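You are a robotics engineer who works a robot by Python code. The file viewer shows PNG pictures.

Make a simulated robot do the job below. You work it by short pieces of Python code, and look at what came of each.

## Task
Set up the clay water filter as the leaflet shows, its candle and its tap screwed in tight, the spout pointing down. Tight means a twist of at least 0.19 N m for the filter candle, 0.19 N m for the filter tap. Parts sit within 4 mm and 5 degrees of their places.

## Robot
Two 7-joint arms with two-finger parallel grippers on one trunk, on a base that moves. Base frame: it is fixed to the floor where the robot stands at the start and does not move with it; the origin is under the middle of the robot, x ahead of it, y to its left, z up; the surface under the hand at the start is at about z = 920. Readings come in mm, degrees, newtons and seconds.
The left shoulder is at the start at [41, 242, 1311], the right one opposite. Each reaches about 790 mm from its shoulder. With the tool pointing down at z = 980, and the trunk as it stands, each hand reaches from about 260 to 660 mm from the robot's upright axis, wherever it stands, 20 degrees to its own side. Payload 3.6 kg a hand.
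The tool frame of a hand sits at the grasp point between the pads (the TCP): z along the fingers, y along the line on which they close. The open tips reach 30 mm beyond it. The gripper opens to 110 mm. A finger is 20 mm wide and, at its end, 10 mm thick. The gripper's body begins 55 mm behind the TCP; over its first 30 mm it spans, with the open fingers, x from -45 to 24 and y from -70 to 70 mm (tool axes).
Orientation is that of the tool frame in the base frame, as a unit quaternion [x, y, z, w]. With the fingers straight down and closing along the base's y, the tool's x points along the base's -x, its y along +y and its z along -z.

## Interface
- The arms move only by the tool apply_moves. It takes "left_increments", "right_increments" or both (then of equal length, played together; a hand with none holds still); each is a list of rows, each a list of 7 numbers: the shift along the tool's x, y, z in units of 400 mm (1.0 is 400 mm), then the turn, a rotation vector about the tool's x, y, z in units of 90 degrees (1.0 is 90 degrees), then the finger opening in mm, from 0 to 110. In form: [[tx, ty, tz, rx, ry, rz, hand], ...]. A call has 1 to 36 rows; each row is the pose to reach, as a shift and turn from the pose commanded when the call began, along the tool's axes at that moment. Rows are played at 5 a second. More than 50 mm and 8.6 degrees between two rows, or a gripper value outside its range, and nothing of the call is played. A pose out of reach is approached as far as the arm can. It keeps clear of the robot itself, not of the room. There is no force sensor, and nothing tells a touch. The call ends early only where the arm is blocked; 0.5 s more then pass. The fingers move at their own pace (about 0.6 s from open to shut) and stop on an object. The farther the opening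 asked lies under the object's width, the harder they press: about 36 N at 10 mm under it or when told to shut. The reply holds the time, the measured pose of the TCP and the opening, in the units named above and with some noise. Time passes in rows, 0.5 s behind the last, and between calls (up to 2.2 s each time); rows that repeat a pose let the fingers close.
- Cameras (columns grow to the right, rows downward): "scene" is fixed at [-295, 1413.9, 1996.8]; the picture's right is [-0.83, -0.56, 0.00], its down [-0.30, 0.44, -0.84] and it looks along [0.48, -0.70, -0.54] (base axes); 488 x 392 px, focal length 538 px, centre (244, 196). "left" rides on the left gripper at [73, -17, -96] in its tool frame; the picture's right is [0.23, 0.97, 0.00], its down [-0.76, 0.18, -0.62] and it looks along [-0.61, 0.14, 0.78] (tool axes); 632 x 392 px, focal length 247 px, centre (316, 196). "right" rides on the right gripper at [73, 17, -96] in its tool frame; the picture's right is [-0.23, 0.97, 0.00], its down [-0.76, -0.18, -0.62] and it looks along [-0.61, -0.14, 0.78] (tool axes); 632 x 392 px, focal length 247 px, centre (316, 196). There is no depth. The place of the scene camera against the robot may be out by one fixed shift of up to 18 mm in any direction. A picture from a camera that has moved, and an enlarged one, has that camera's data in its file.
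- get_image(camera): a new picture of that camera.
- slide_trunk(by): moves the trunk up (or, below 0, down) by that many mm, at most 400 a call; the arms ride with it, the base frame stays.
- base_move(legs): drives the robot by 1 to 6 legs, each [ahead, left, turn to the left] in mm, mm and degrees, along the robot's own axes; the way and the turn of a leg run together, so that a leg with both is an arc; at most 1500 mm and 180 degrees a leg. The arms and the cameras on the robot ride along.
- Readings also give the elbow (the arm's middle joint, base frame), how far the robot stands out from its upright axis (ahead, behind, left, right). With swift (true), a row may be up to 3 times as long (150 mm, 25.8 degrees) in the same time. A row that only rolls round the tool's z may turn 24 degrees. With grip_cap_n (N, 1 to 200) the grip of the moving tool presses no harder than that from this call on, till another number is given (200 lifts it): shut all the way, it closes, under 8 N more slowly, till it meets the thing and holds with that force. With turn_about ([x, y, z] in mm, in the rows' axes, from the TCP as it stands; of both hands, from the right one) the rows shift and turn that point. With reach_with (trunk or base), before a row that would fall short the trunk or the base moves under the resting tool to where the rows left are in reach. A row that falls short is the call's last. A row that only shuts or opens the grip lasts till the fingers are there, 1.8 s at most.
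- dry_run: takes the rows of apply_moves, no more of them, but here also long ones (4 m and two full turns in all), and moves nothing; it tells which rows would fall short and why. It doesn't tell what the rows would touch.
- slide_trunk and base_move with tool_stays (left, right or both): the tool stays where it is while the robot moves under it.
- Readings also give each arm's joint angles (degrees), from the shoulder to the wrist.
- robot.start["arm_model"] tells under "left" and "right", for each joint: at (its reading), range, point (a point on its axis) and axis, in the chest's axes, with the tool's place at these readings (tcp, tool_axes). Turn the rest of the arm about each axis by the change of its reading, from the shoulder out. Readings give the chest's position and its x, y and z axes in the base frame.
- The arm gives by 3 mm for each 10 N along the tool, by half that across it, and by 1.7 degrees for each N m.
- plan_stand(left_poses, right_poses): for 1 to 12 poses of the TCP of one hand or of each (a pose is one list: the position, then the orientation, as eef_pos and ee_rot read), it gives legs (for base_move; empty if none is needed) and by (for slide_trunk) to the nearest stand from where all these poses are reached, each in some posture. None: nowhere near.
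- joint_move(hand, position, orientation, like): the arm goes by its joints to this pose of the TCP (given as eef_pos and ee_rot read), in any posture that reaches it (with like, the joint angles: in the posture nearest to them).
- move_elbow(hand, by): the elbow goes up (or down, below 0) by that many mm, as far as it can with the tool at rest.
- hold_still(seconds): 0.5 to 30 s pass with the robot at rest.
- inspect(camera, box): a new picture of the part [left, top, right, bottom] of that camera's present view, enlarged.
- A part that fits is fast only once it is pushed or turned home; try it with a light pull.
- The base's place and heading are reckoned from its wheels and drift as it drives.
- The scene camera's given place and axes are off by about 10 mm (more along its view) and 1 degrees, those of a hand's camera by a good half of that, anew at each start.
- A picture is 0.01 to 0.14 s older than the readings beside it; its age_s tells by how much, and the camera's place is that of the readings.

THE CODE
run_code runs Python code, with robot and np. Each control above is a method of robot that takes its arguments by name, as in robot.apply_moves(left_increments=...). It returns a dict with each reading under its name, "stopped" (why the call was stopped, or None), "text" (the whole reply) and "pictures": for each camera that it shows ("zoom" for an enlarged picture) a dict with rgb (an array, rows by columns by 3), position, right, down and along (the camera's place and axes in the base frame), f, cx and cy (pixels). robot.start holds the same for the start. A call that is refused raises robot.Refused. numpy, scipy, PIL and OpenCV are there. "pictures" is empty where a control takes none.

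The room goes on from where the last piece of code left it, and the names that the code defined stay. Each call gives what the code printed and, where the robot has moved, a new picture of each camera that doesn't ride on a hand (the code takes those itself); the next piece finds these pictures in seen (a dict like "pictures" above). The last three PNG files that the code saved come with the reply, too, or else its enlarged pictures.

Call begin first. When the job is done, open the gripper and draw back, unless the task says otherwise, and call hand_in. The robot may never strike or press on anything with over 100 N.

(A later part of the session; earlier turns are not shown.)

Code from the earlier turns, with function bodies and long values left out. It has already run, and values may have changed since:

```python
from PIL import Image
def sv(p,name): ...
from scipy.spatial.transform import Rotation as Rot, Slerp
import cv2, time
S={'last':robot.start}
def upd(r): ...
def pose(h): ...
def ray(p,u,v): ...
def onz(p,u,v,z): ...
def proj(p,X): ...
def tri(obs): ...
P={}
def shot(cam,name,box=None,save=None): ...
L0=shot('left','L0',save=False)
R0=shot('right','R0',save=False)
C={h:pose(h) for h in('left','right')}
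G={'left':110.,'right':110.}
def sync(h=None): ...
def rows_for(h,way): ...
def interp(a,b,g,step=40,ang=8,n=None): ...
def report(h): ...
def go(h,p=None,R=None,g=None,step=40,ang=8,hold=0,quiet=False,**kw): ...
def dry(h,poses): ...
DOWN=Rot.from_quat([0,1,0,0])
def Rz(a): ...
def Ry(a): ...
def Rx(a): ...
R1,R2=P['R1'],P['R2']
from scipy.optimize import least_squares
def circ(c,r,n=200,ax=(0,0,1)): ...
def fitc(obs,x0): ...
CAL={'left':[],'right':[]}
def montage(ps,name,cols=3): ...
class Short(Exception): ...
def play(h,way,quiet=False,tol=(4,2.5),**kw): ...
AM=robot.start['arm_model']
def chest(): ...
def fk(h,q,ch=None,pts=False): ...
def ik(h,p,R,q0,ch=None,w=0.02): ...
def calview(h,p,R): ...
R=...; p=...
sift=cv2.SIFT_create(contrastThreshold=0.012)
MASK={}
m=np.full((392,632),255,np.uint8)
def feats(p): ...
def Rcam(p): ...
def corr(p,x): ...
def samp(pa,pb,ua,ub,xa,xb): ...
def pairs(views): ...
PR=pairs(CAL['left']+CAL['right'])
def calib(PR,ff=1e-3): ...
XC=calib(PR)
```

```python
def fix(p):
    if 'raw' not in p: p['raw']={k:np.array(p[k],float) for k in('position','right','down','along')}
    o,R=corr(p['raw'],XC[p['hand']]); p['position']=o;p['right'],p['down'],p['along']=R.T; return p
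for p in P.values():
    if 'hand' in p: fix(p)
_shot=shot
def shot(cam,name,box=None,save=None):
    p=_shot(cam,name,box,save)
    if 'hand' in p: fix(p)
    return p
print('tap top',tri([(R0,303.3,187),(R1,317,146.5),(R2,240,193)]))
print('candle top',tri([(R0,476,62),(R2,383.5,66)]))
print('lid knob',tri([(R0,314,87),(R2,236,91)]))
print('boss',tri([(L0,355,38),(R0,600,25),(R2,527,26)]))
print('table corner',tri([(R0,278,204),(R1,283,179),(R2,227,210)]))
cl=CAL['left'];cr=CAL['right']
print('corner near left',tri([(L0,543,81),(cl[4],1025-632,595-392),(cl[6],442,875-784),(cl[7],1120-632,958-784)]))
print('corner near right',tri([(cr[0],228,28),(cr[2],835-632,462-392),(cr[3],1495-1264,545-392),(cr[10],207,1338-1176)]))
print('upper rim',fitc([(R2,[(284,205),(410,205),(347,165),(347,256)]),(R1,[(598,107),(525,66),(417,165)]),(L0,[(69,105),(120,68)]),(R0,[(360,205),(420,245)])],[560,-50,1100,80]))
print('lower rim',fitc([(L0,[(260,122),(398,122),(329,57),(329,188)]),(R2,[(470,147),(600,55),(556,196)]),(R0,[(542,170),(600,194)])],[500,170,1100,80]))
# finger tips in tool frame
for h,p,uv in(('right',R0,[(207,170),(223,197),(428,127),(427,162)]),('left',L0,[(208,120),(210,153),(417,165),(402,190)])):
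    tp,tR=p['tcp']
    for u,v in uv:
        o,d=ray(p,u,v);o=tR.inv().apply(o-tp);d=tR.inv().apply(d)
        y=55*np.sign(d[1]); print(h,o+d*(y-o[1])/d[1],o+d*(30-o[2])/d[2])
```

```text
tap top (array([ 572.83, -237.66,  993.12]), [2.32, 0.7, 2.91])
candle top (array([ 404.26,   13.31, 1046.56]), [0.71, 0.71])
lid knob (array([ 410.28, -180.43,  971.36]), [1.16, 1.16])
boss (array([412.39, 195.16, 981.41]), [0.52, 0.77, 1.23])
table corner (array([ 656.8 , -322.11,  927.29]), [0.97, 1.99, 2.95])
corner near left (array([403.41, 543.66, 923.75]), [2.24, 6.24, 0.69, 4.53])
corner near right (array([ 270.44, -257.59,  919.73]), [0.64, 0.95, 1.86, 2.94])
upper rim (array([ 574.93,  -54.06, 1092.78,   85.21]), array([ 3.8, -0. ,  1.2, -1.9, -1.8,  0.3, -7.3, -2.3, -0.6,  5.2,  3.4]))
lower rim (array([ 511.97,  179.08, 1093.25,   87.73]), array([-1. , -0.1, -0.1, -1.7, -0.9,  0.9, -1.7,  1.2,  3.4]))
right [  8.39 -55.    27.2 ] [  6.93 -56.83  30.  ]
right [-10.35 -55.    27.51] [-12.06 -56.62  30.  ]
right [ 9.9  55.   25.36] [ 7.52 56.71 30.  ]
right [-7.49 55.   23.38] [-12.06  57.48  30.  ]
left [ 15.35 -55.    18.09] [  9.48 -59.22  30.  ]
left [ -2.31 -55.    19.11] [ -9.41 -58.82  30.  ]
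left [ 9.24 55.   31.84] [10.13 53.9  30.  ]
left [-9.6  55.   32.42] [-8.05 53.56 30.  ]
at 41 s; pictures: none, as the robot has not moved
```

```python
sync()
def roll(h,deg,step=20,g=None,adv=0,**kw):
    p,R=C[h];n=max(1,int(np.ceil(abs(deg)/step)));g=G[h] if g is None else g
    z=R.apply([0,0,1])
    w=[(p+z*adv*k/n,R*Rz(deg*k/n),g) for k in range(1,n+1)]
    out=None
    # keep each call under 170 degrees so that rotation vectors do not wrap
    m=max(1,int(170/abs(deg/n))) if deg else n
    for i in range(0,n,m): out=play(h,w[i:i+m],quiet=(i+m<n),**kw)
    return out
go('right',[500,-260,1200],Rz(-10)*DOWN)
shot('right','t0',box=[230,40,400,200])
roll('right',265,step=8)
print(C['right'][1].as_matrix())
go('right',[573,-300,1090],Rz(85)*DOWN)
p=shot('right','t1')
u,v=proj(p,[573,-238,960]);print(u,v)
shot('right','t1z',box=[u-70,max(0,v-55),u+70,max(0,v-55)+110])
```

```text
right t=42.0 pos=[ 502.3 -259.2 1200.9] err=[2.3 0.8 0.9] rerr=[0.01 0.11 0.02] w=110.0 q=[114.6, 43.6, -106.7, 89.5, -109.1, 107.7, -161.0]
right t=49.5 pos=[ 501.1 -257.7 1201.3] err=[1.1 2.3 1.3] rerr=[ 0.08 -0.08 -0.35] w=110.0 q=[95.5, 44.1, -78.4, 89.5, -135.1, 129.3, 94.4]
[[-0.09 -1.   -0.  ]
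 [-1.    0.09  0.  ]
 [-0.    0.   -1.  ]]
right t=50.8 pos=[ 574.5 -298.4 1091.9] err=[1.5 1.6 1.9] rerr=[ 0.18  0.32 -0.03] w=110.0 q=[84.6, 37.0, -78.9, 65.3, -135.6, 112.9, 85.5]
335.5225972483132 160.9985444029387
at 51 s; pictures: scene, t0.png, t1.png, t1z.png
```

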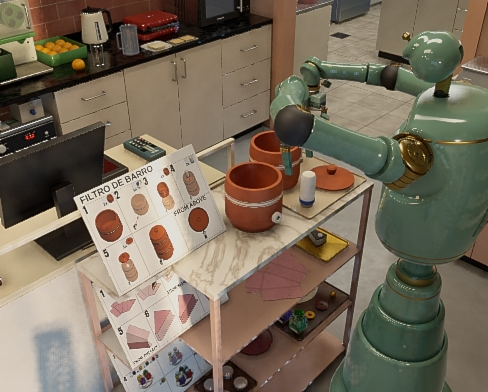

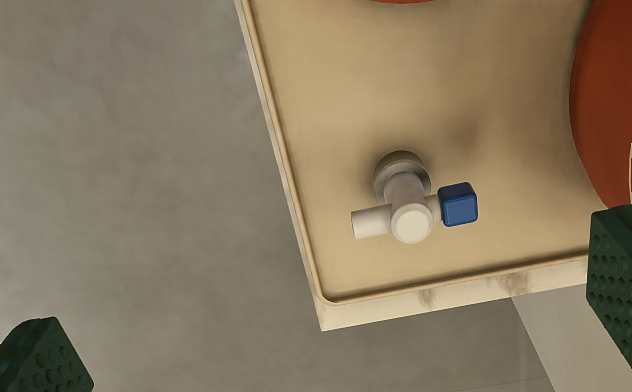

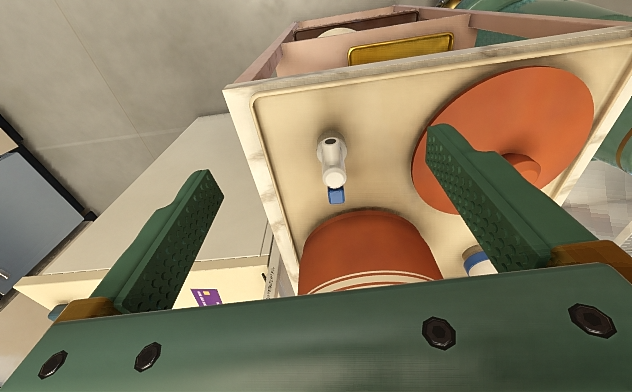

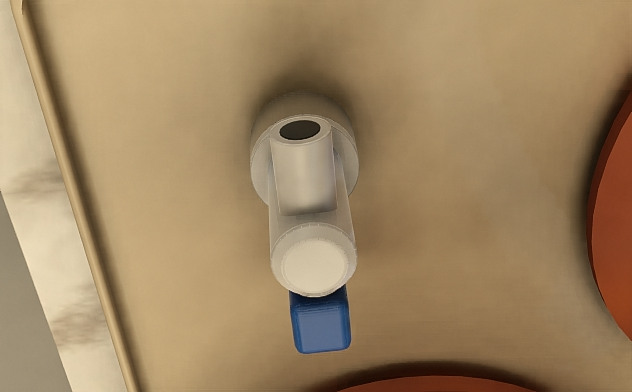

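```python
sync()
def look(h,name,X,half=70,save=None):
    p=shot(h,name+'_full',save=False)
    u,v=proj(p,X);hh=half*392/632
    u=np.clip(u,half,632-half);v=np.clip(v,hh,392-hh)
    return shot(h,name,box=[u-half,v-hh,u+half,v+hh],save=save)
go('right',[545,-320,1040],Rz(50)*Ry(-20)*DOWN,hold=1)
look('right','t2',[573,-238,962],85)
go('right',[490,-290,1050],Rz(10)*Ry(-15)*DOWN,hold=1)
look('right','t3',[573,-238,962],85)
```

```text
right t=52.4 pos=[ 545.6 -321.5 1039.2] err=[ 0.6 -1.5 -0.8] rerr=[-0.17 -0.27 -0.1 ] w=110.0 q=[60.3, 50.8, -55.8, 83.1, -129.8, 91.0, 127.8]
right t=54.4 pos=[ 491.  -289.8 1048.6] err=[ 1.   0.2 -1.4] rerr=[-0.23 -0.25 -0.19] w=110.0 q=[48.0, 48.8, -43.3, 105.2, -160.3, 112.5, 173.1]
at 54 s; pictures: scene, t2.png, t3.png
```

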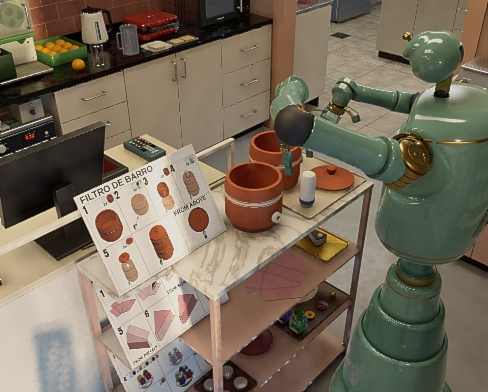

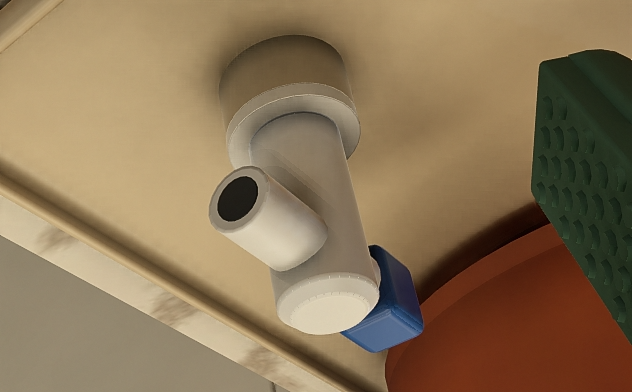

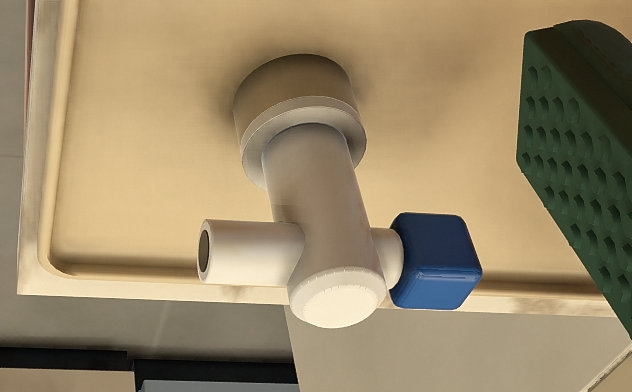

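```python
t0,t1,t2,t3=P['t0'],P['t1z'],P['t2'],P['t3']
top,e=tri([(t0,412,224),(t1,314,264),(t2,329,313),(t3,339,307)]);print('top',top,e)
sp,e=tri([(t1,300,129.5),(t2,237.5,198.5),(t3,203.5,251)]);print('spout',sp,e, np.degrees(np.arctan2(*(sp-top)[1::-1])))
def rad_at(p,u,v,c):
    o,d=ray(p,u,v); n=np.cross(d,[0,0,1]);n/=np.linalg.norm(n);return abs((c-o)@n)
print('body r',[rad_at(t3,*a,top) for a in[(275,220),(365,205)]],[rad_at(t2,*a,top) for a in[(272,280),(358,210)]])
print('flange r',[rad_at(t3,*a,top) for a in[(242,160),(366,140)]],[rad_at(t1,*a,top) for a in[(250,165),(359,160)]])
def zat(p,u,v,c,r):
    # height at which the ray meets the upright cylinder of radius r about c (near side)
    o,d=ray(p,u,v);oc=(o-c)[:2];dd=d[:2];a=dd@dd;b=oc@dd;cc=oc@oc-r*r;t=(-b-np.sqrt(max(0,b*b-a*cc)))/a;return (o+d*t)[2]
print('flange top',zat(t3,305,106,top,16),zat(t2,290,95,top,16),'flange bottom',zat(t3,305,96,top,16),zat(t2,290,83,top,16),'holder bottom',zat(t3,298,54,top,16),zat(t2,285,35,top,16),'body base',zat(t3,305,123,top,11))
print('handle corner',tri([(t3,480,272),(t2,423,330)]))
```

```text
top [ 575.56 -238.26  991.6 ] [1.59, 0.75, 0.57, 1.0]
spout [ 570.85 -268.29  977.63] [0.27, 0.17, 0.43] -98.91906528692647
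body r [np.float64(10.417164510230005), np.float64(11.319038734153008)] [np.float64(11.199155581168268), np.float64(10.38885272480223)]
flange r [np.float64(15.777130690306862), np.float64(15.795750885318977)] [np.float64(16.322050421852907), np.float64(15.713939702657807)]
flange top 943.4363275955137 942.8585875058392 flange bottom 939.9321175137862 939.195422692848 holder bottom 924.1140197934236 923.4489695346365 body base 944.2231433084439
handle corner (array([ 574.94, -204.44,  985.69]), [0.05, 0.05])
at 54 s; pictures: none, as the robot has not moved
```

```python
def meas(h,n=3):
    ps=[];qs=[]
    for i in range(n):
        upd(robot.hold_still(seconds=0.5)); p,R=pose(h);ps.append(p);qs.append(R.as_quat())
    return np.mean(ps,0),Rot.from_quat(qs).mean()
def goto(h,p,R,g=None,n=2,**kw):
    go(h,p,R,g,quiet=True,**kw)
    C[h]=meas(h,n); go(h,p,R,g,quiet=True); m=meas(h,n)
    print(h,'at',m[0],'err',m[0]-p,np.degrees((m[1]*R.inv()).as_rotvec()),'w',S['last'][h+'_grip_width'],S['last'][h+'_joint angles'])
sync()
go('right',[560,-290,1070],Rz(55)*Ry(-10)*DOWN)
TAP=np.array([575.5,-238.3,991.5]);RT=Rz(81)*DOWN
goto('right',TAP+[0,0,50],RT,g=50)
p=look('right','t4',TAP,110)
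sv(P['t4_full'],'t4f.png')
print(proj(p,TAP))
```

```text
right t=56.0 pos=[ 560.5 -289.7 1069.7] err=[ 0.5  0.3 -0.3] rerr=[0.   0.16 0.15] w=110.0 q=[69.0, 41.1, -58.3, 76.3, -142.5, 110.4, 117.8]
right at [ 575.4  -237.45 1041.45] err [-0.1   0.85 -0.05] [ 0.09  0.07 -0.24] w 50.3 [75.8, 29.2, -71.8, 64.4, -144.1, 111.6, 95.4]
[318.66 197.05]
at 60 s; pictures: scene, t4.png, t4f.png
```

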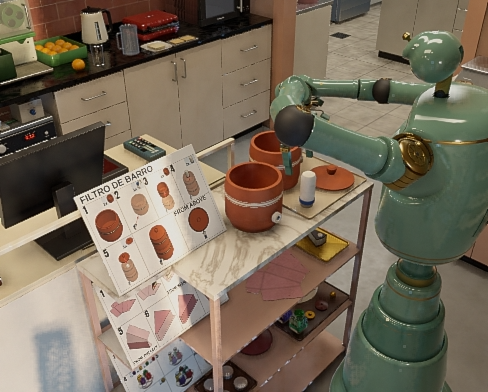

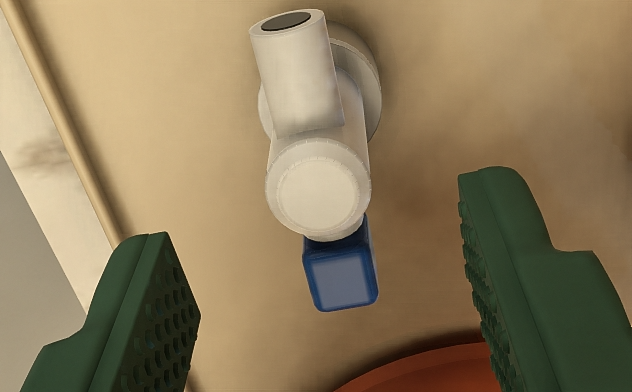

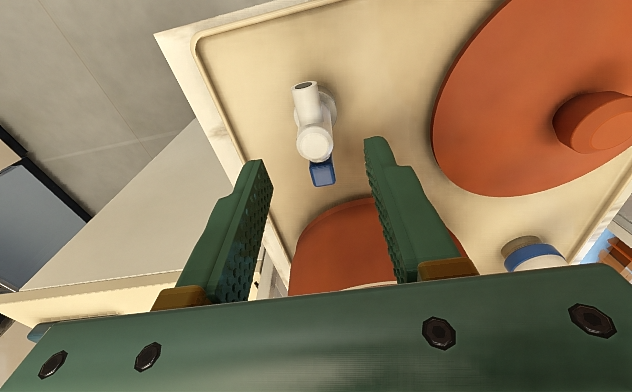

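```python
def tool_ray(p,u,v):
    tp,tR=p['tcp'];o,d=ray(p,u,v);return tR.inv().apply(o-tp),tR.inv().apply(d)
def tool_on(p,u,v,ax,val):
    o,d=tool_ray(p,u,v);return o+d*(val-o[ax])/d[ax]
p=P['t4']
for u,v in[(166,232),(201,316),(459,176),(459,207)]: print(tool_on(p,u,v,2,30),tool_on(p,u,v,2,28))
print(onz(p,319,194,991.5),onz(p,286,21,977.6))
go('right',C['right'][0]+[0,-0.6,-59],step=15,hold=1)
shot('right','t5',box=[200,110,440,280])
```

```text
[  9.9  -26.19  30.  ] [ 10.93 -25.43  28.  ]
[ -9.4  -25.96  30.  ] [ -8.02 -25.21  28.  ]
[ 9.96 26.17 30.  ] [10.99 25.98 28.  ]
[ 4.1  25.64 30.  ] [ 5.23 25.45 28.  ]
[ 575.19 -238.91  991.5 ] [ 570.38 -268.81  977.6 ]
right t=61.0 pos=[ 576.5 -239.3  981.8] err=[ 1.  -0.4 -0.7] rerr=[ 0.09  0.07 -0.24] w=50.3 q=[71.3, 27.0, -73.6, 58.9, -141.6, 102.3, 97.3]
at 61 s; pictures: scene, t5.png
```

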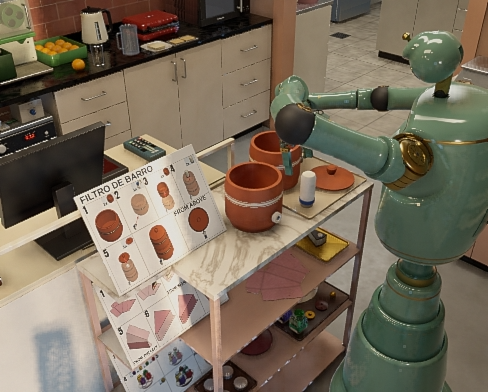

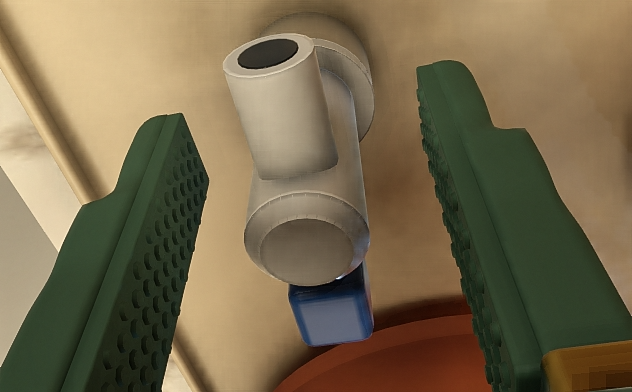

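```python
p=P['t5']
print(tool_on(p,306,251,2,-9.7),tool_on(p,267.5,53,2,4.2))
print(tri([(p,306,251),(P['t4'],319,194),(t3,339,307),(t2,329,313)]))
m=meas('right');print(m[0])
go('right',C['right'][0]+np.array([575.3,-238.7,982])-m[0],hold=1)
go('right',g=26,hold=1)
go('right',g=0,hold=1,grip_cap_n=30)
shot('right','t6',box=[200,110,440,280])
go('right',C['right'][0]+[0,0,24],step=4)
go('right',C['right'][0]+[0,0,40],step=15)
shot('right','t7',box=[200,90,440,260])
```

```text
[-3.43 -1.37 -9.7 ] [28.21 -1.04  4.2 ]
(array([ 576.23, -238.47,  992.4 ]), [1.9, 1.38, 0.24, 0.62])
[ 576.53 -239.43  982.57]
right t=63.1 pos=[ 574.8 -237.9  980.6] err=[ 0.53  0.27 -1.33] rerr=[ 0.09  0.07 -0.24] w=50.3 q=[71.1, 27.2, -73.6, 59.5, -141.7, 102.3, 97.7]
right t=63.9 pos=[ 574.  -237.9  981.9] err=[-0.27  0.27 -0.03] rerr=[ 0.09  0.07 -0.24] w=26.1 q=[71.1, 27.3, -73.6, 59.7, -141.7, 102.3, 97.8]
right t=64.7 pos=[ 574.9 -238.6  980.9] err=[ 0.63 -0.43 -1.03] rerr=[ 0.09  0.07 -0.24] w=20.8 q=[71.2, 27.1, -73.6, 59.3, -141.6, 102.3, 97.6]
right t=66.5 pos=[ 573.8 -237.5 1005.8] err=[-0.47  0.67 -0.13] rerr=[ 0.09  0.07 -0.24] w=20.8 q=[73.6, 28.5, -74.2, 62.3, -141.4, 105.4, 97.8]
right t=67.5 pos=[ 573.2 -237.4 1044.8] err=[-1.07  0.77 -1.13] rerr=[-0.   -0.   -0.24] w=20.8 q=[77.9, 29.9, -75.1, 65.0, -140.7, 110.2, 96.9]
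at 67 s; pictures: scene, t6.png, t7.png
```

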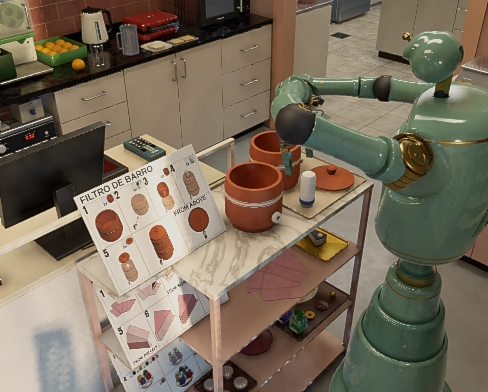

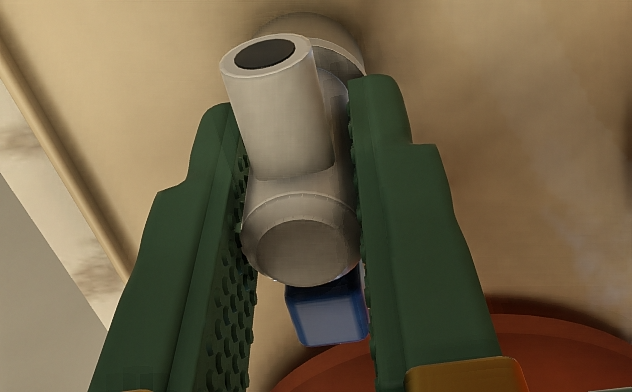

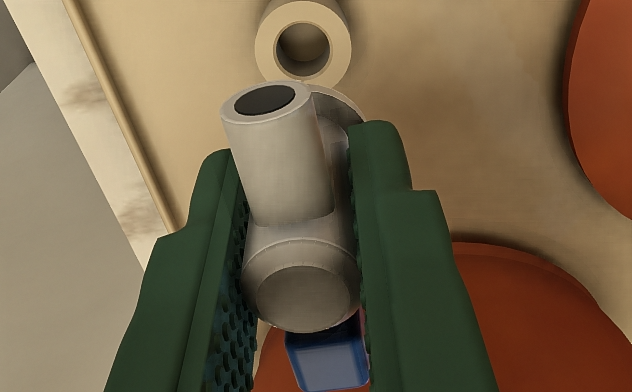

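```python
sync()
go('right',[560,-260,1130],step=30)
go('right',[470,-260,1200],step=30)
def frame(z,x):
    z=np.array(z,float);z/=np.linalg.norm(z);x=np.array(x,float);x-=z*(x@z);x/=np.linalg.norm(x);return Rot.from_matrix(np.c_[x,np.cross(z,x),z])
rng=np.random.default_rng(0)
def sols(h,p,R,ch=None,n=14):
    rg=np.array(AM[h]['range']);out=[]
    for i in range(n):
        q,e=ik(h,np.array(p,float),R,rng.uniform(rg[:,0],rg[:,1])*0.7,ch,w=0.002)
        if e<1: out.append(q); print(np.round(q),'elbow',np.round(fk(h,q,ch,True)[2][3]))
    return out
RH=frame([1,0,0],[0,0,-1])
for y in(0,-120): print(y); sols('right',[480,y,981],RH)
print(S['last']['text'])
```

```text
right t=68.5 pos=[ 561.3 -262.2 1130.8] err=[ 1.3 -2.2  0.8] rerr=[0.09 0.07 0.  ] w=20.8 q=[87.4, 36.0, -77.1, 71.9, -138.5, 120.2, 93.1]
right t=69.7 pos=[ 471.5 -259.  1199.9] err=[ 1.5  1.  -0.1] rerr=[0.09 0.07 0.  ] w=20.8 q=[93.4, 48.1, -75.4, 98.2, -135.9, 131.7, 101.5]
0
[  50.   10. -103.   86.  101.  108. -106.] elbow [ 265. -267. 1091.]
[ -5. -23. -20.  86.  49.  24. -85.] elbow [  26. -110. 1026.]
[  -3.  -18.  -26.   86. -104.  -30.  101.] elbow [  36. -134. 1016.]
[ -2. -16. -28.  86. -99. -33. 100.] elbow [  41. -143. 1012.]
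[ -0. -13. -31.  86. -94. -36.  99.] elbow [  48. -156. 1009.]
[  77.   -8. -142.   86.   44. -131. -172.] elbow [ 331. -181. 1203.]
[ -3. -18. -25.  86.  59.  29. -93.] elbow [  34. -131. 1017.]
[ 15.   3. -56.  86. -60. -65. 107.] elbow [ 122. -234. 1007.]
[ 20.   6. -63.  86. -53. -72. 111.] elbow [ 144. -248. 1014.]
[  -4.  -20.  -23.   86. -111.  -27.  103.] elbow [  30. -121. 1021.]
-120
[  31.   30.  -77.  100.   96.   83. -102.] elbow [ 178. -375. 1061.]
[-10. -20.  -5. 100.  -2.   2. -20.] elbow [   3. -134. 1018.]
[-10. -19.  -5. 100.  28.   3. -49.] elbow [   3. -139. 1017.]
[ 24.  29. -69. 100. -42. -76. 120.] elbow [ 155. -368. 1046.]
[  19.   27.  -62.  100.   94.   70. -103.] elbow [ 136. -359. 1035.]
[ -4.   2. -24. 100. -79. -28.  91.] elbow [  26. -238.  997.]
[ 25.  29. -70. 100. -42. -77. 121.] elbow [ 156. -368. 1047.]
[ -8.  -9. -14. 100. -92. -14.  88.] elbow [   9. -187. 1003.]
[-10. -23.  -2. 100. -62.   5.  36.] elbow [   4. -119. 1024.]
time_s: 69.7
left_eef_pos: [349.8, 199.4, 1220.2]
left_ee_rot: [0.001, 0.996, -0.002, -0.085]
left_grip_width: 110.0
left_joint angles: [133.2, 45.4, -118.7, 119.1, 154.4, -100.2, 93.7]
left_elbow: [232.2, 445.2, 1453.3]
right_eef_pos: [471.5, -259.0, 1199.9]
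right_ee_rot: [-0.648, 0.762, 0.001, 0.0]
right_grip_width: 20.8
right_joint angles: [93.4, 48.1, -75.4, 98.2, -135.9, 131.7, 101.5]
right_elbow: [273.2, -456.1, 1316.2]
right joints allow a turn about the tool's z of: [90.0, -280.0]
trunk travel left (down, up): [-425.0, 338.0]
robot x, y, heading: [0.2, -1.4, -0.2]
stands out: [530.0, 270.0, 519.0, 527.0]
chest position: [23.1, 0.4, 1311.1]
chest axes: [[0.9982, 0.0, -0.0597], [0.0, 1.0, 0.0], [0.0597, 0.0, 0.9982]]
at 70 s; pictures: scene
```

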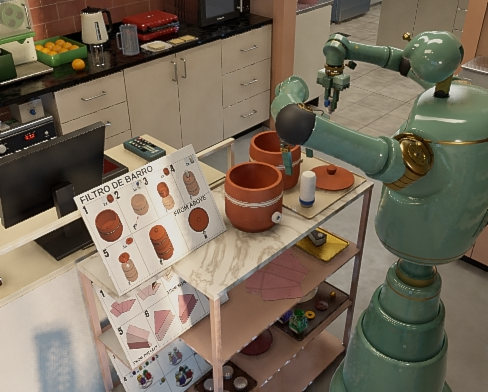

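```python
sync()
go('left',[300,330,1250],DOWN)
go('left',[250,420,1250],Rz(70)*DOWN)
p=shot('left','f1')
im=np.asarray(p['rgb']).astype(np.uint8).copy()
for c in ([-115,361,0],):
    for q in proj(p,circ(c,350)):
        cv2.circle(im,(int(q[0]),int(q[1])),1,(255,0,0),-1)
Image.fromarray(im).save('f1.png')
```

```text
left t=70.9 pos=[ 298.5  329.6 1249.9] err=[-1.5 -0.4 -0.1] rerr=[ 0.11 -0.    0.  ] w=110.0 q=[149.3, 76.4, -121.7, 131.2, 157.0, -123.7, 96.2]
time_s: 72.6
left_eef_pos: [276.1, 371.4, 1250.4]
left_ee_rot: [-0.282, 0.959, 0.005, 0.0]
left_grip_width: 110.0
left_joint angles: [162.7, 86.8, -133.1, 132.5, 162.4, -137.0, 132.0]
left_elbow: [73.3, 552.5, 1346.1]
left hand out of reach, approached as far as the arm can: row 5 (row 5: joint 1, 5 at its end (1 is at the shoulder); short by 10.0 mm and 6.0 degrees)
right_eef_pos: [471.8, -258.9, 1199.6]
right_ee_rot: [-0.648, 0.762, 0.001, 0.0]
right_grip_width: 20.8
right_joint angles: [91.9, 48.0, -74.9, 98.1, -136.6, 131.1, 101.6]
right_elbow: [267.9, -455.7, 1321.9]
left joints allow a turn about the tool's z of: [300.0, -40.0]
trunk travel left (down, up): [-425.0, 338.0]
robot x, y, heading: [0.2, -1.4, -0.2]
stands out: [531.0, 270.0, 620.0, 527.0]
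chest position: [21.0, 0.3, 1317.7]
chest axes: [[0.9984, 0.0, -0.056], [0.0, 1.0, 0.0], [0.056, 0.0, 0.9984]]
left t=72.6 pos=[ 276.1  371.4 1250.4] err=[ 26.1 -48.6   0.4] rerr=[  0.48   0.33 -37.23] w=110.0 q=[162.7, 86.8, -133.1, 132.5, 162.4, -137.0, 132.0]
Traceback (most recent call last):
  File "code19", line 4, in <module>
    go('left',[250,420,1250],Rz(70)*DOWN)
    ~~^^^^^^^^^^^^^^^^^^^^^^^^^^^^^^^^^^^
  File "code5", line 33, in go
    return play(h,w,quiet,**kw)
  File "code8", line 13, in play
    print(r['text']); report(h); sync(h); raise Short()
                                          ^^^^^^^^^^^^^
Short
at 73 s; pictures: scene
```

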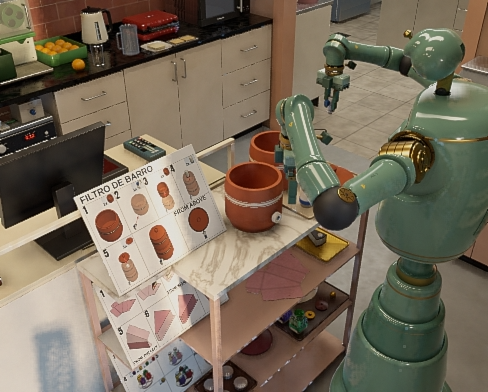

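```python
sols('left',[280,480,1250],Rz(90)*DOWN)
print()
sols('left',[500,150,1150],Rz(-90)*DOWN,n=10)
p=shot('left','f1')
```

```text
[  22.  132.  -26.  118.  -79.   85. -109.] elbow [   0.  481. 1515.]
[  88.   -6.   61.  118.  -28. -161.   48.] elbow [ 353.  235. 1304.]
[ 14. 143. -29. 118. 157. -72. 106.] elbow [  19.  439. 1559.]
[  97.  -10.   69.  118.  -52. -137.   31.] elbow [ 351.  215. 1348.]
[  34.  117.  -25.  118.  148. -105.  137.] elbow [  -6.  525. 1444.]
[  19.  137.  -27.  118.  -72.   79. -111.] elbow [   7.  464. 1535.]
[ 161.   -0.  127.  118.    7.   60. -172.] elbow [ 172.  265. 1600.]
[ 96. -10.  68. 118.  23. 139. 106.] elbow [ 352.  217. 1343.]
[  27.  126.  -25.  118.  -87.   93. -108.] elbow [  -5.  502. 1486.]

[ 109.   29. -108.   89.  133.  -96.   -5.] elbow [ 318.  371. 1384.]
[ 131.   13. -147.   89.  -59.   64.  113.] elbow [ 298.  295. 1488.]
[  81.   29.  -68.   89. -151.  134.   97.] elbow [ 323.  367. 1267.]
[  97.   31.  -91.   89. -123.  111.  112.] elbow [ 322.  378. 1333.]
[ 131.   13. -147.   89.  -59.   64.  113.] elbow [ 298.  295. 1488.]
[ 111.   29. -112.   89.  134.  -93.   -7.] elbow [ 317.  367. 1395.]
at 73 s; pictures: f1.png
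```

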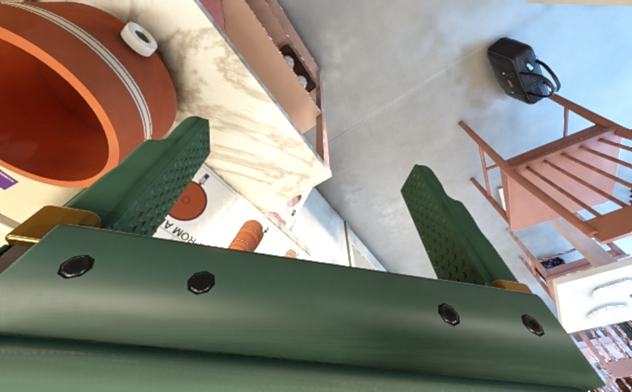

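```python
p=P['f1']
for n,uv in dict(bag=(490,50),bag2=(505,92),chairleg=(460,122),leg2=(472,180),cab=(530,2),trolleyleg=(320,110),tl=(330,2)).items(): print(n,onz(p,*uv,0))
p=cl[4]
for n,uv in dict(cab=(1170-632,465-392),cab2=(1170-632,0),bag=(1128-632,500-392)).items(): print(n,onz(p,*uv,0))
p=cr[9]
for n,uv in dict(a=(0,290),b=(45,240),c=(160,85),d=(120,85)).items(): print(n,onz(p,*uv,0))
sv(cl[4],'a.png');sv(cr[9],'b.png');sv(cr[10],'c.png')
```

```text
bag [-228.81 1031.34    0.  ]
bag2 [-213.89 1281.12    0.  ]
chairleg [  24.4  1276.09    0.  ]
leg2 [ 138.04 1719.6     0.  ]
cab [-418.57  966.64    0.  ]
trolleyleg [544.66 680.94   0.  ]
tl [196.55 374.24   0.  ]
cab [-426.94  982.93    0.  ]
cab2 [-440.76  652.35    0.  ]
bag [-222.96 1063.54    0.  ]
a [-2253.07  -739.14     0.  ]
b [-1666.44  -413.28     0.  ]
c [-488.85  347.92    0.  ]
d [-723.03  397.28    0.  ]
at 73 s; pictures: a.png, b.png, c.png
```

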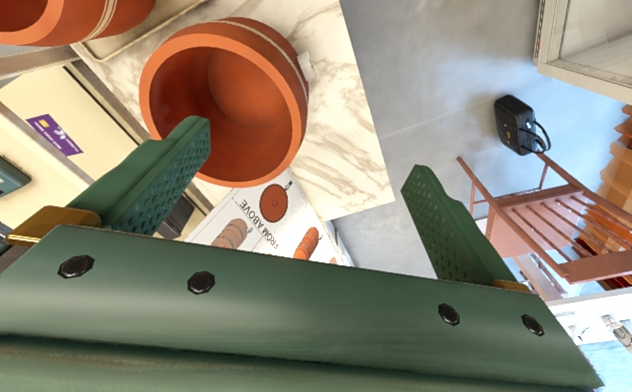

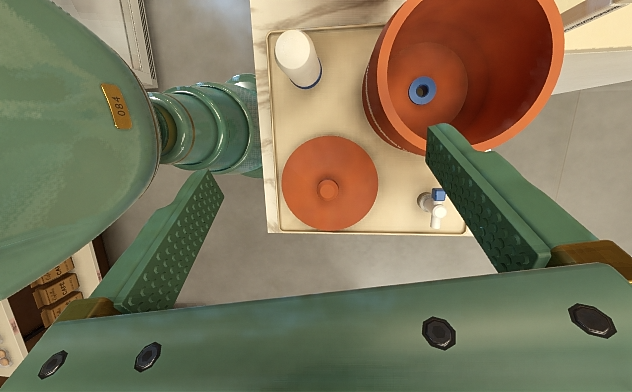

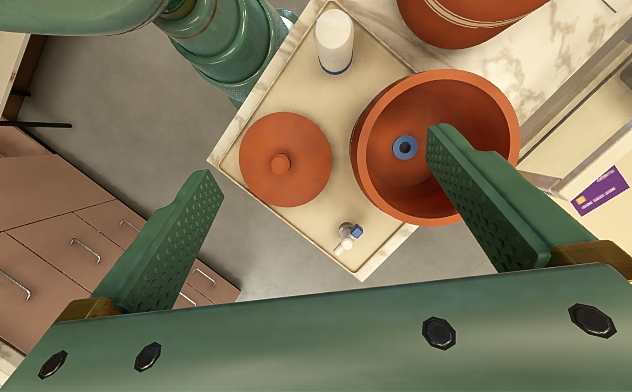

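```python
def jm(h,p,R,like=None):
    kw={} if like is None else {'like':[float(x) for x in like]}
    r=upd(robot.joint_move(hand=h,position=[float(x) for x in p],orientation=[float(x) for x in R.as_quat()],**kw))
    C[h]=(np.array(p,float),R);report(h);sync(h);return r
sync()
go('left',[380,300,1330],Rz(10)*DOWN)
q,e=ik('left',np.array([400,260,1330.]),Rz(-90)*DOWN,[109,29,-108,89,133,-96,-5]);print(q,e)
go('left',[400,280,1300],Rz(-90)*DOWN)
go('right',[430,-280,1280])
RU=frame([1,0,0],[0,0,1])
q,e=ik('right',np.array([480,-230,1260.]),RU,[40,29,-69,110,-42,-76,-60]);print(q,e)
jm('right',[480,-230,1260],RU,q)
print(S['last']['text'])
```

```text
left t=73.9 pos=[ 380.5  299.9 1329.9] err=[ 0.5 -0.1 -0.1] rerr=[-0.23 -0.02 -0.02] w=110.0 q=[143.6, 57.0, -115.6, 107.7, 163.1, -123.6, 100.1]
[ 139.48   49.77 -112.63  104.62  161.75 -119.48    1.41] 0.007447693480815024
left t=77.6 pos=[ 399.8  281.7 1300.2] err=[-0.2  1.7  0.2] rerr=[-0.16  0.16 -0.  ] w=110.0 q=[117.9, 56.6, -88.1, 107.5, 161.7, -136.1, 15.2]
right t=78.7 pos=[ 431.2 -281.6 1280.7] err=[ 1.2 -1.6  0.7] rerr=[-0.07  0.09  0.  ] w=20.8 q=[105.3, 53.4, -77.0, 102.5, -133.5, 142.9, 95.2]
[ 50.98  58.07 -56.28 141.31  13.79 -89.65 -77.78] 0.02081676620982139
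Traceback (most recent call last):
  File "code22", line 13, in <module>
    jm('right',[480,-230,1260],RU,q)
    ~~^^^^^^^^^^^^^^^^^^^^^^^^^^^^^^
  File "code22", line 4, in jm
    r=upd(robot.joint_move(hand=h,position=[float(x) for x in p],orientation=[float(x) for x in R.as_quat()],**kw))
          ~~~~~~~~~~~~~~~~^^^^^^^^^^^^^^^^^^^^^^^^^^^^^^^^^^^^^^^^^^^^^^^^^^^^^^^^^^^^^^^^^^^^^^^^^^^^^^^^^^^^^^^^
Refused: it found no way there; nothing moved
at 79 s; pictures: scene
```

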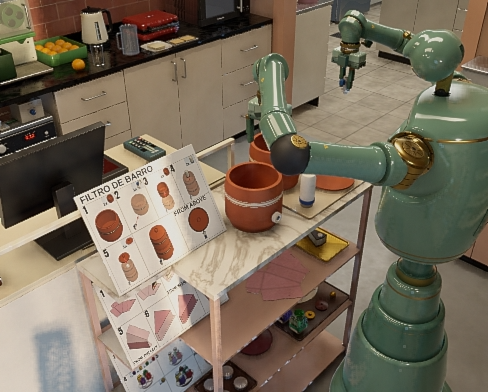

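```python
r=upd(robot.base_move(legs=[[-60,0,-9],[-70,325,0]])); print(r['text']); sync()
shot('left','g1');shot('right','g2')
```

```text
time_s: 82.4
left_eef_pos: [357.5, 546.8, 1300.1]
left_ee_rot: [0.762, 0.648, -0.003, -0.001]
left_grip_width: 110.0
left_joint angles: [117.9, 56.6, -88.2, 107.4, 161.8, -136.1, 15.3]
left_elbow: [208.7, 774.7, 1394.2]
right_eef_pos: [299.2, -13.9, 1280.0]
right_ee_rot: [-0.586, 0.811, 0.0, 0.0]
right_grip_width: 20.8
right_joint angles: [105.3, 53.4, -76.9, 102.5, -133.5, 142.8, 95.3]
right_elbow: [82.5, -174.5, 1363.3]
trunk travel left (down, up): [-428.0, 335.0]
robot x, y, heading: [-80.7, 330.8, -9.0]
stands out: [490.0, 314.0, 553.0, 546.0]
chest position: [-60.7, 328.2, 1315.3]
chest axes: [[0.9858, -0.1579, -0.0576], [0.1581, 0.9874, -0.0006], [0.0569, -0.0085, 0.9983]]
at 82 s; pictures: scene, g1.png, g2.png
```

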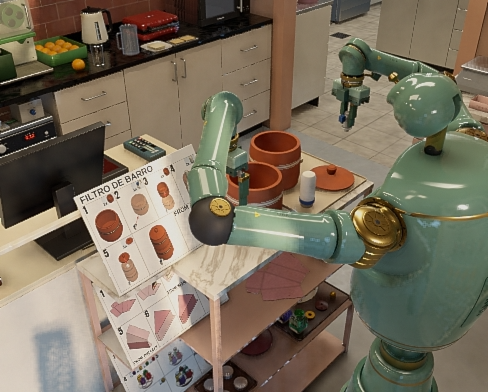

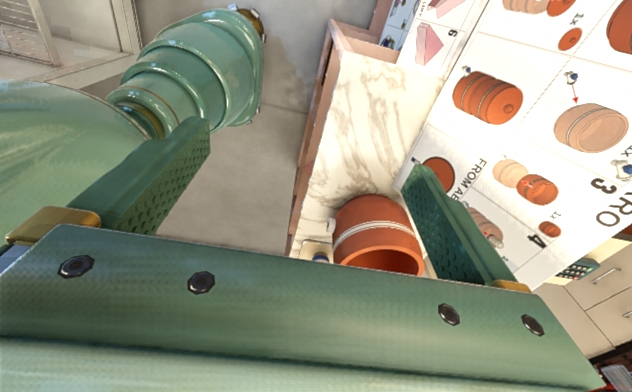

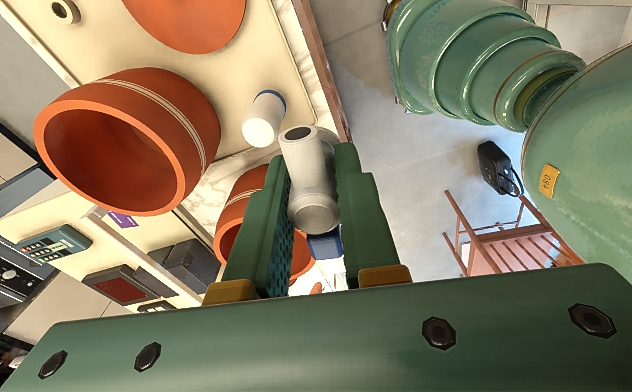

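```python
p=shot('left','lf',box=[400,0,632,250],save=False)
Image.fromarray(np.asarray(p['rgb']).astype(np.uint8)).rotate(125,expand=True).resize((900,900)).save('lf.png')
TH=-9.2
def W(a,l,z): return Rz(TH).apply([a,l,z])
def iW(p): return Rz(-TH).apply(p)
def sim(h,way,q=None,show=4):
    q=np.array(S['last'][h+'_joint angles']) if q is None else q
    for i,(p,R,g) in enumerate(way):
        q,e=ik(h,p,R,q,w=0.05)
        if i%show==show-1 or i==len(way)-1 or e>2: print(i,np.round(q),round(e,1),'elbow',np.round(iW(fk(h,q,None,True)[2][3])))
    return q
print(iW(C['right'][0]))
Rr=Rz(TH)*frame([1,0,0],[0,-1,0])
w=interp(C['right'],(W(330,100,1150),Rr),0)
w+=interp(w[-1][:2],(W(270,200,1000),Rr),0)
sim('right',w,show=2)
r=robot.dry_run(right_increments=rows_for('right',w));print(r['text'])
```

```text
[ 297.57   34.12 1280.  ]
1 [  97.   57.  -69.  116. -139.  130.  108.] 0.0 elbow [ 101. -173. 1336.]
3 [  89.   60.  -66.  128. -148.  118.  120.] 0.0 elbow [  88. -184. 1312.]
5 [  81.   62.  -69.  137. -164.  108.  131.] 0.0 elbow [  76. -191. 1290.]
7 [ 133.   55. -135.  140. -164.   77.  172.] 21.7 elbow [  72. -169. 1426.]
8 [ 133.   54. -135.  139. -164.   75.  172.] 45.9 elbow [  76. -167. 1426.]
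9 [ 132.   53. -135.  137. -164.   73.  172.] 70.0 elbow [  80. -164. 1425.]
10 [ 131.   52. -135.  136. -164.   70.  172.] 94.1 elbow [  84. -162. 1424.]
11 [ 130.   52. -135.  134. -164.   68.  172.] 118.1 elbow [  88. -160. 1422.]
12 [ 124.   45. -132.  134. -164.   74.  172.] 130.0 elbow [ 120. -133. 1418.]
13 [ 119.   36. -130.  131. -164.   83.  172.] 141.1 elbow [ 155.  -93. 1413.]
14 [ 114.   23. -130.  127. -164.   94.  172.] 150.9 elbow [ 190.  -30. 1404.]
15 [ 109.    4. -133.  118. -164.  109.  172.] 158.2 elbow [ 213.   70. 1382.]
16 [  99.  -23. -147.   99. -164.  129.  172.] 160.9 elbow [ 189.  210. 1320.]
right hand would fall short: row 7, 8, 9, 10, 11, 12, 13, 14, 15, 16, 17 (row 7: joint 5 at its end (1 is at the shoulder); short by 3.0 mm and 2.0 degrees; another posture of the arm reaches the last pose; with reach_with the robot looks for a place from which the rows are in reach)
at 82 s; pictures: scene, lf.png
```

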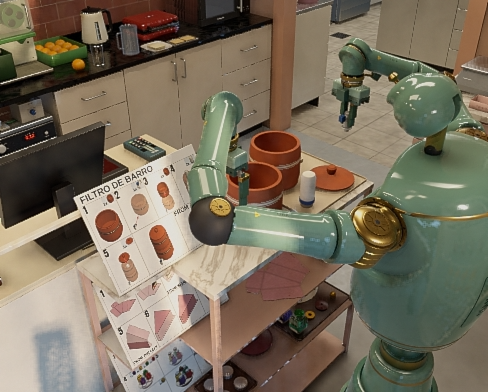

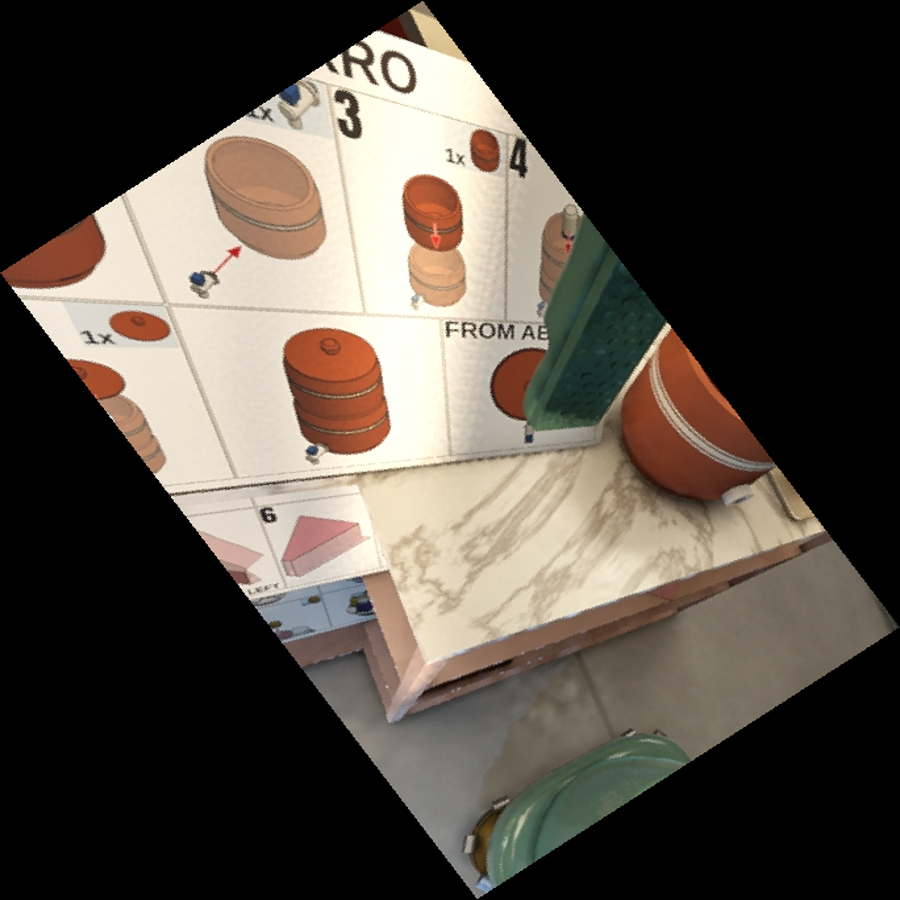

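```python
q0=np.array(S['last']['right_joint angles'])
qf,e=ik('right',W(270,200,1020),Rz(TH)*frame([1,0,0],[0,0,1]),[20,20,-60,110,-45,-70,-60]);print(qf,e)
def jpath(h,qa,qb,n=8):
    for k in range(n+1):
        q=qa+(qb-qa)*k/n;p,R,js=fk(h,q,None,True);print(np.round(q),np.round(iW(p)),'z',iW(R.apply([0,0,1])),'cam',np.round(iW(p+R.apply([80,0,-96]))),'elbow',np.round(iW(js[3])))
qm=np.array([45,35,-55,115,-90,10,30.])
jpath('right',q0,qm);print();jpath('right',qm,qf)
```

```text
[ 10.68  30.16 -63.53 116.88 -46.86 -78.95 -70.15] 0.0029188334408514318
[ 105.   53.  -77.  102. -134.  143.   95.] [ 297.   34. 1281.] z [ 0.  0. -1.] cam [ 284.  -45. 1377.] elbow [ 111. -160. 1365.]
[  98.   51.  -74.  104. -128.  126.   87.] [ 322.   70. 1244.] z [ 0.09  0.09 -0.99] cam [ 331.  -16. 1334.] elbow [ 124. -152. 1340.]
[  90.   49.  -71.  106. -123.  110.   79.] [ 337.  117. 1211.] z [ 0.15  0.23 -0.96] cam [ 367.   28. 1294.] elbow [ 134. -143. 1312.]
[  83.   46.  -69.  107. -117.   93.   71.] [ 343.  170. 1187.] z [ 0.18  0.42 -0.89] cam [ 388.   81. 1262.] elbow [ 140. -135. 1282.]
[  75.   44.  -66.  109. -112.   76.   63.] [ 340.  223. 1174.] z [ 0.19  0.62 -0.76] cam [ 395.  133. 1241.] elbow [ 142. -125. 1251.]
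[  68.   42.  -63.  110. -106.   60.   54.] [ 332.  270. 1175.] z [ 0.2   0.8  -0.57] cam [ 391.  176. 1232.] elbow [ 139. -116. 1218.]
[  60.   40.  -60.  112. -101.   43.   46.] [ 324.  306. 1186.] z [ 0.22  0.92 -0.34] cam [ 380.  204. 1232.] elbow [ 130. -106. 1186.]
[ 53.  37. -58. 113. -95.  27.  38.] [ 319.  325. 1204.] z [ 0.27  0.96 -0.08] cam [ 367.  214. 1235.] elbow [ 117.  -97. 1155.]
[ 45.  35. -55. 115. -90.  10.  30.] [ 320.  325. 1223.] z [0.37 0.91 0.17] cam [ 351.  205. 1236.] elbow [ 100.  -87. 1125.]

[ 45.  35. -55. 115. -90.  10.  30.] [ 320.  325. 1223.] z [0.37 0.91 0.17] cam [ 351.  205. 1236.] elbow [ 100.  -87. 1125.]
[ 41.  34. -56. 115. -85.  -1.  17.] [ 321.  320. 1213.] z [0.45 0.85 0.26] cam [ 335.  197. 1225.] elbow [  86.  -83. 1109.]
[ 36.  34. -57. 115. -79. -12.   5.] [ 324.  310. 1198.] z [0.55 0.77 0.32] cam [ 315.  186. 1210.] elbow [  70.  -80. 1095.]
[ 32.  33. -58. 116. -74. -23.  -8.] [ 326.  297. 1178.] z [0.66 0.66 0.35] cam [ 292.  177. 1194.] elbow [  54.  -77. 1081.]
[ 28.  33. -59. 116. -68. -34. -20.] [ 325.  280. 1153.] z [0.77 0.55 0.34] cam [ 267.  172. 1176.] elbow [  36.  -74. 1069.]
[ 24.  32. -60. 116. -63. -46. -33.] [ 321.  261. 1123.] z [0.86 0.41 0.29] cam [ 241.  172. 1158.] elbow [  18.  -71. 1059.]
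[ 19.  31. -61. 116. -58. -57. -45.] [ 311.  241. 1090.] z [0.94 0.28 0.21] cam [ 216.  177. 1140.] elbow [  -2.  -68. 1050.]
[ 15.  31. -62. 117. -52. -68. -58.] [ 294.  220. 1055.] z [0.98 0.14 0.11] cam [ 194.  187. 1121.] elbow [ -22.  -65. 1042.]
[ 11.  30. -64. 117. -47. -79. -70.] [ 270.  200. 1020.] z [1. 0. 0.] cam [ 174.  200. 1100.] elbow [ -43.  -62. 1036.]
at 82 s; pictures: none, as the robot has not moved
```

```python
def jq(h,q):
    p,R=fk(h,q);return jm(h,p,R,q)
for q in [(q0+qm)/2,qm,qm+(qf-qm)*3/8]:
    jq('right',q)
shot('left','g1');shot('right','g2')
```

```text
right t=84.3 pos=[ 370.8  165.4 1174.9] err=[-0.4  -0.55  0.66] rerr=[-0.17 -0.    0.17] w=20.8 q=[74.1, 43.7, -64.5, 108.9, -113.0, 77.9, 62.2]
Traceback (most recent call last):
  File "code26", line 5, in <module>
    jq('right',q)
    ~~^^^^^^^^^^^
  File "code26", line 3, in jq
    p,R=fk(h,q);return jm(h,p,R,q)
                       ~~^^^^^^^^^
  File "code22", line 4, in jm
    r=upd(robot.joint_move(hand=h,position=[float(x) for x in p],orientation=[float(x) for x in R.as_quat()],**kw))
          ~~~~~~~~~~~~~~~~^^^^^^^^^^^^^^^^^^^^^^^^^^^^^^^^^^^^^^^^^^^^^^^^^^^^^^^^^^^^^^^^^^^^^^^^^^^^^^^^^^^^^^^^
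Refused: it found no way there; nothing moved
at 84 s; pictures: scene
```

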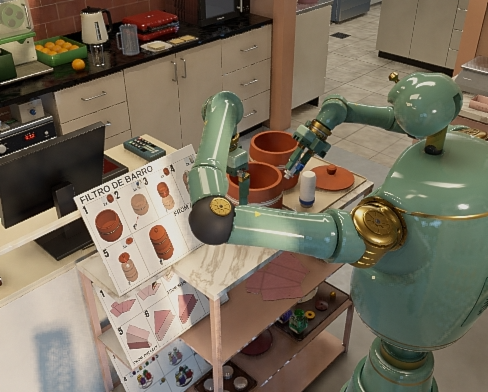

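```python
sync()
qc=np.array(S['last']['right_joint angles'])
def qway(h,qs,n):
    w=[]
    for qa,qb,m in zip(qs[:-1],qs[1:],n):
        for k in range(1,m+1):
            p,R=fk(h,qa+(qb-qa)*k/m);w.append((p,R,G[h]))
    return w
w=qway('right',[qc,qm,qm+(qf-qm)*5/8],[14,14])
prev=C['right'];mx=[0,0]
for x in w:
    mx=[max(mx[0],np.linalg.norm(x[0]-prev[0])),max(mx[1],np.degrees((x[1]*prev[1].inv()).magnitude()))];prev=x
print(mx)
r=robot.dry_run(right_increments=rows_for('right',w));print(r['text'])
```

```text
[np.float64(16.04850864483601), np.float64(5.428863085050743)]
every row is in reach
at 84 s; pictures: scene
```

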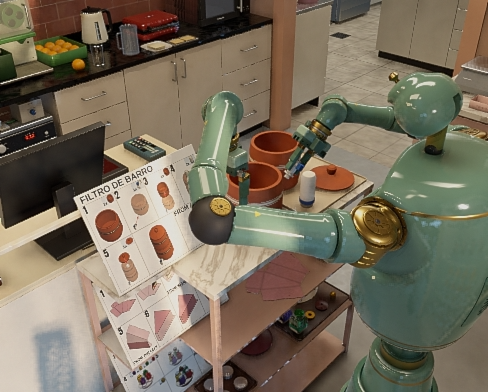

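```python
r=play('right',w[:14]);print(iW(r['right_elbow']))
shot('left','g1');shot('right','g2')
```

```text
right t=87.7 pos=[ 367.5  270.3 1222.6] err=[-0.03  0.05 -1.06] rerr=[ 0.45  0.02 -0.47] w=20.8 q=[38.1, 30.2, -46.1, 115.2, -98.4, 18.5, 29.6]
[  83.98  -66.33 1097.9 ]
at 88 s; pictures: scene, g1.png, g2.png
```

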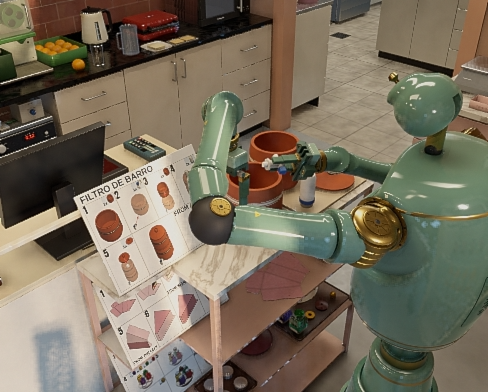

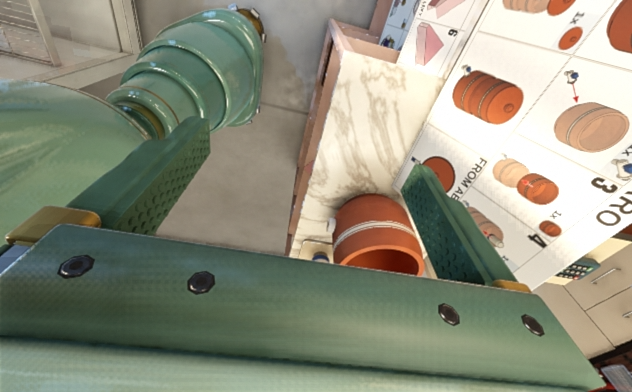

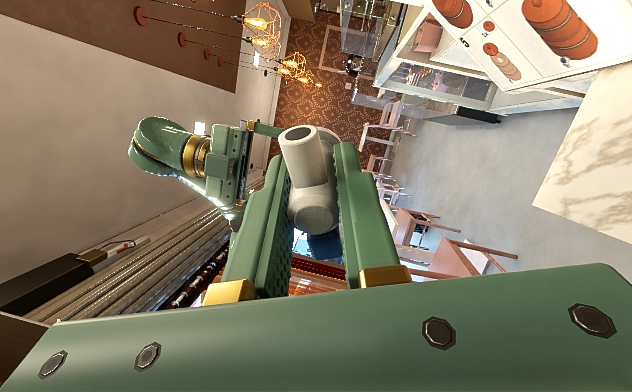

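```python
r=play('right',w[14:]);print(iW(r['right_elbow']))
RU=Rz(TH)*frame([1,0,0],[0,0,1])
w2=interp(C['right'],(W(265,250,1040),RU),0,step=25,ang=6)
print(robot.dry_run(right_increments=rows_for('right',w2))['text'])
r=play('right',w2);print(iW(r['right_elbow']));print(r['text'])
shot('left','g1');shot('right','g2')
```

```text
right t=91.0 pos=[ 358.2  207.1 1123.6] err=[-0.09  0.24  0.13] rerr=[ 0.28  0.15 -0.06] w=20.8 q=[-3.6, 1.8, -23.0, 116.5, -139.4, 4.3, -7.3]
[-102.18   73.61  999.5 ]
right hand would fall short: row 2, 3, 4, 5, 6, 7, 8, 9 (row 2: the arm would meet the robot's body; short by 11.0 mm and 5.0 degrees; another posture of the arm reaches the last pose; with reach_with the robot looks for a place from which the rows are in reach)
time_s: 91.8
left_eef_pos: [357.2, 545.4, 1299.9]
left_ee_rot: [0.762, 0.648, -0.003, -0.001]
left_grip_width: 110.0
left_joint angles: [117.9, 56.6, -88.1, 107.5, 161.7, -136.1, 15.2]
left_elbow: [210.4, 775.6, 1396.5]
right_eef_pos: [352.9, 207.4, 1114.1]
right_ee_rot: [0.608, -0.097, 0.727, -0.303]
right_grip_width: 20.8
right_joint angles: [-7.3, -2.7, -21.0, 117.9, -145.2, 7.5, -12.2]
right_elbow: [-106.9, 116.3, 1003.6]
right hand out of reach, approached as far as the arm can: row 2 (row 2: the arm would meet the robot's body; short by 10.0 mm and 5.0 degrees)
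right joints allow a turn about the tool's z of: [0.0, -180.0]
trunk travel left (down, up): [-428.0, 335.0]
robot x, y, heading: [-80.7, 330.6, -9.0]
stands out: [484.0, 314.0, 553.0, 303.0]
chest position: [-61.5, 327.7, 1315.0]
chest axes: [[0.9858, -0.158, -0.0577], [0.1582, 0.9874, 0.0001], [0.0569, -0.0092, 0.9983]]
right t=91.8 pos=[ 352.9  207.4 1114.1] err=[51.34  2.98 74.1 ] rerr=[ 32.31 -12.51  25.93] w=20.8 q=[-7.3, -2.7, -21.0, 117.9, -145.2, 7.5, -12.2]
Traceback (most recent call last):
  File "code29", line 6, in <module>
    r=play('right',w2);print(iW(r['right_elbow']));print(r['text'])
  File "code8", line 13, in play
    print(r['text']); report(h); sync(h); raise Short()
                                          ^^^^^^^^^^^^^
Short
at 92 s; pictures: scene
```

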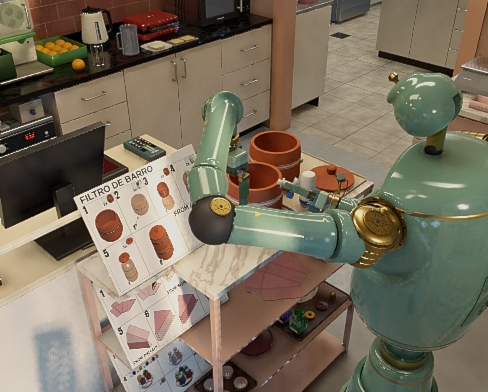

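```python
sync()
print(iW(C['right'][0]))
try:
    jq('right',qm+(qf-qm)*5/8)
    print(S['last']['text'])
except robot.Refused as e: print(e)
```

```text
[ 315.2   261.15 1114.1 ]
it found no way there; nothing moved
at 92 s; pictures: scene
```

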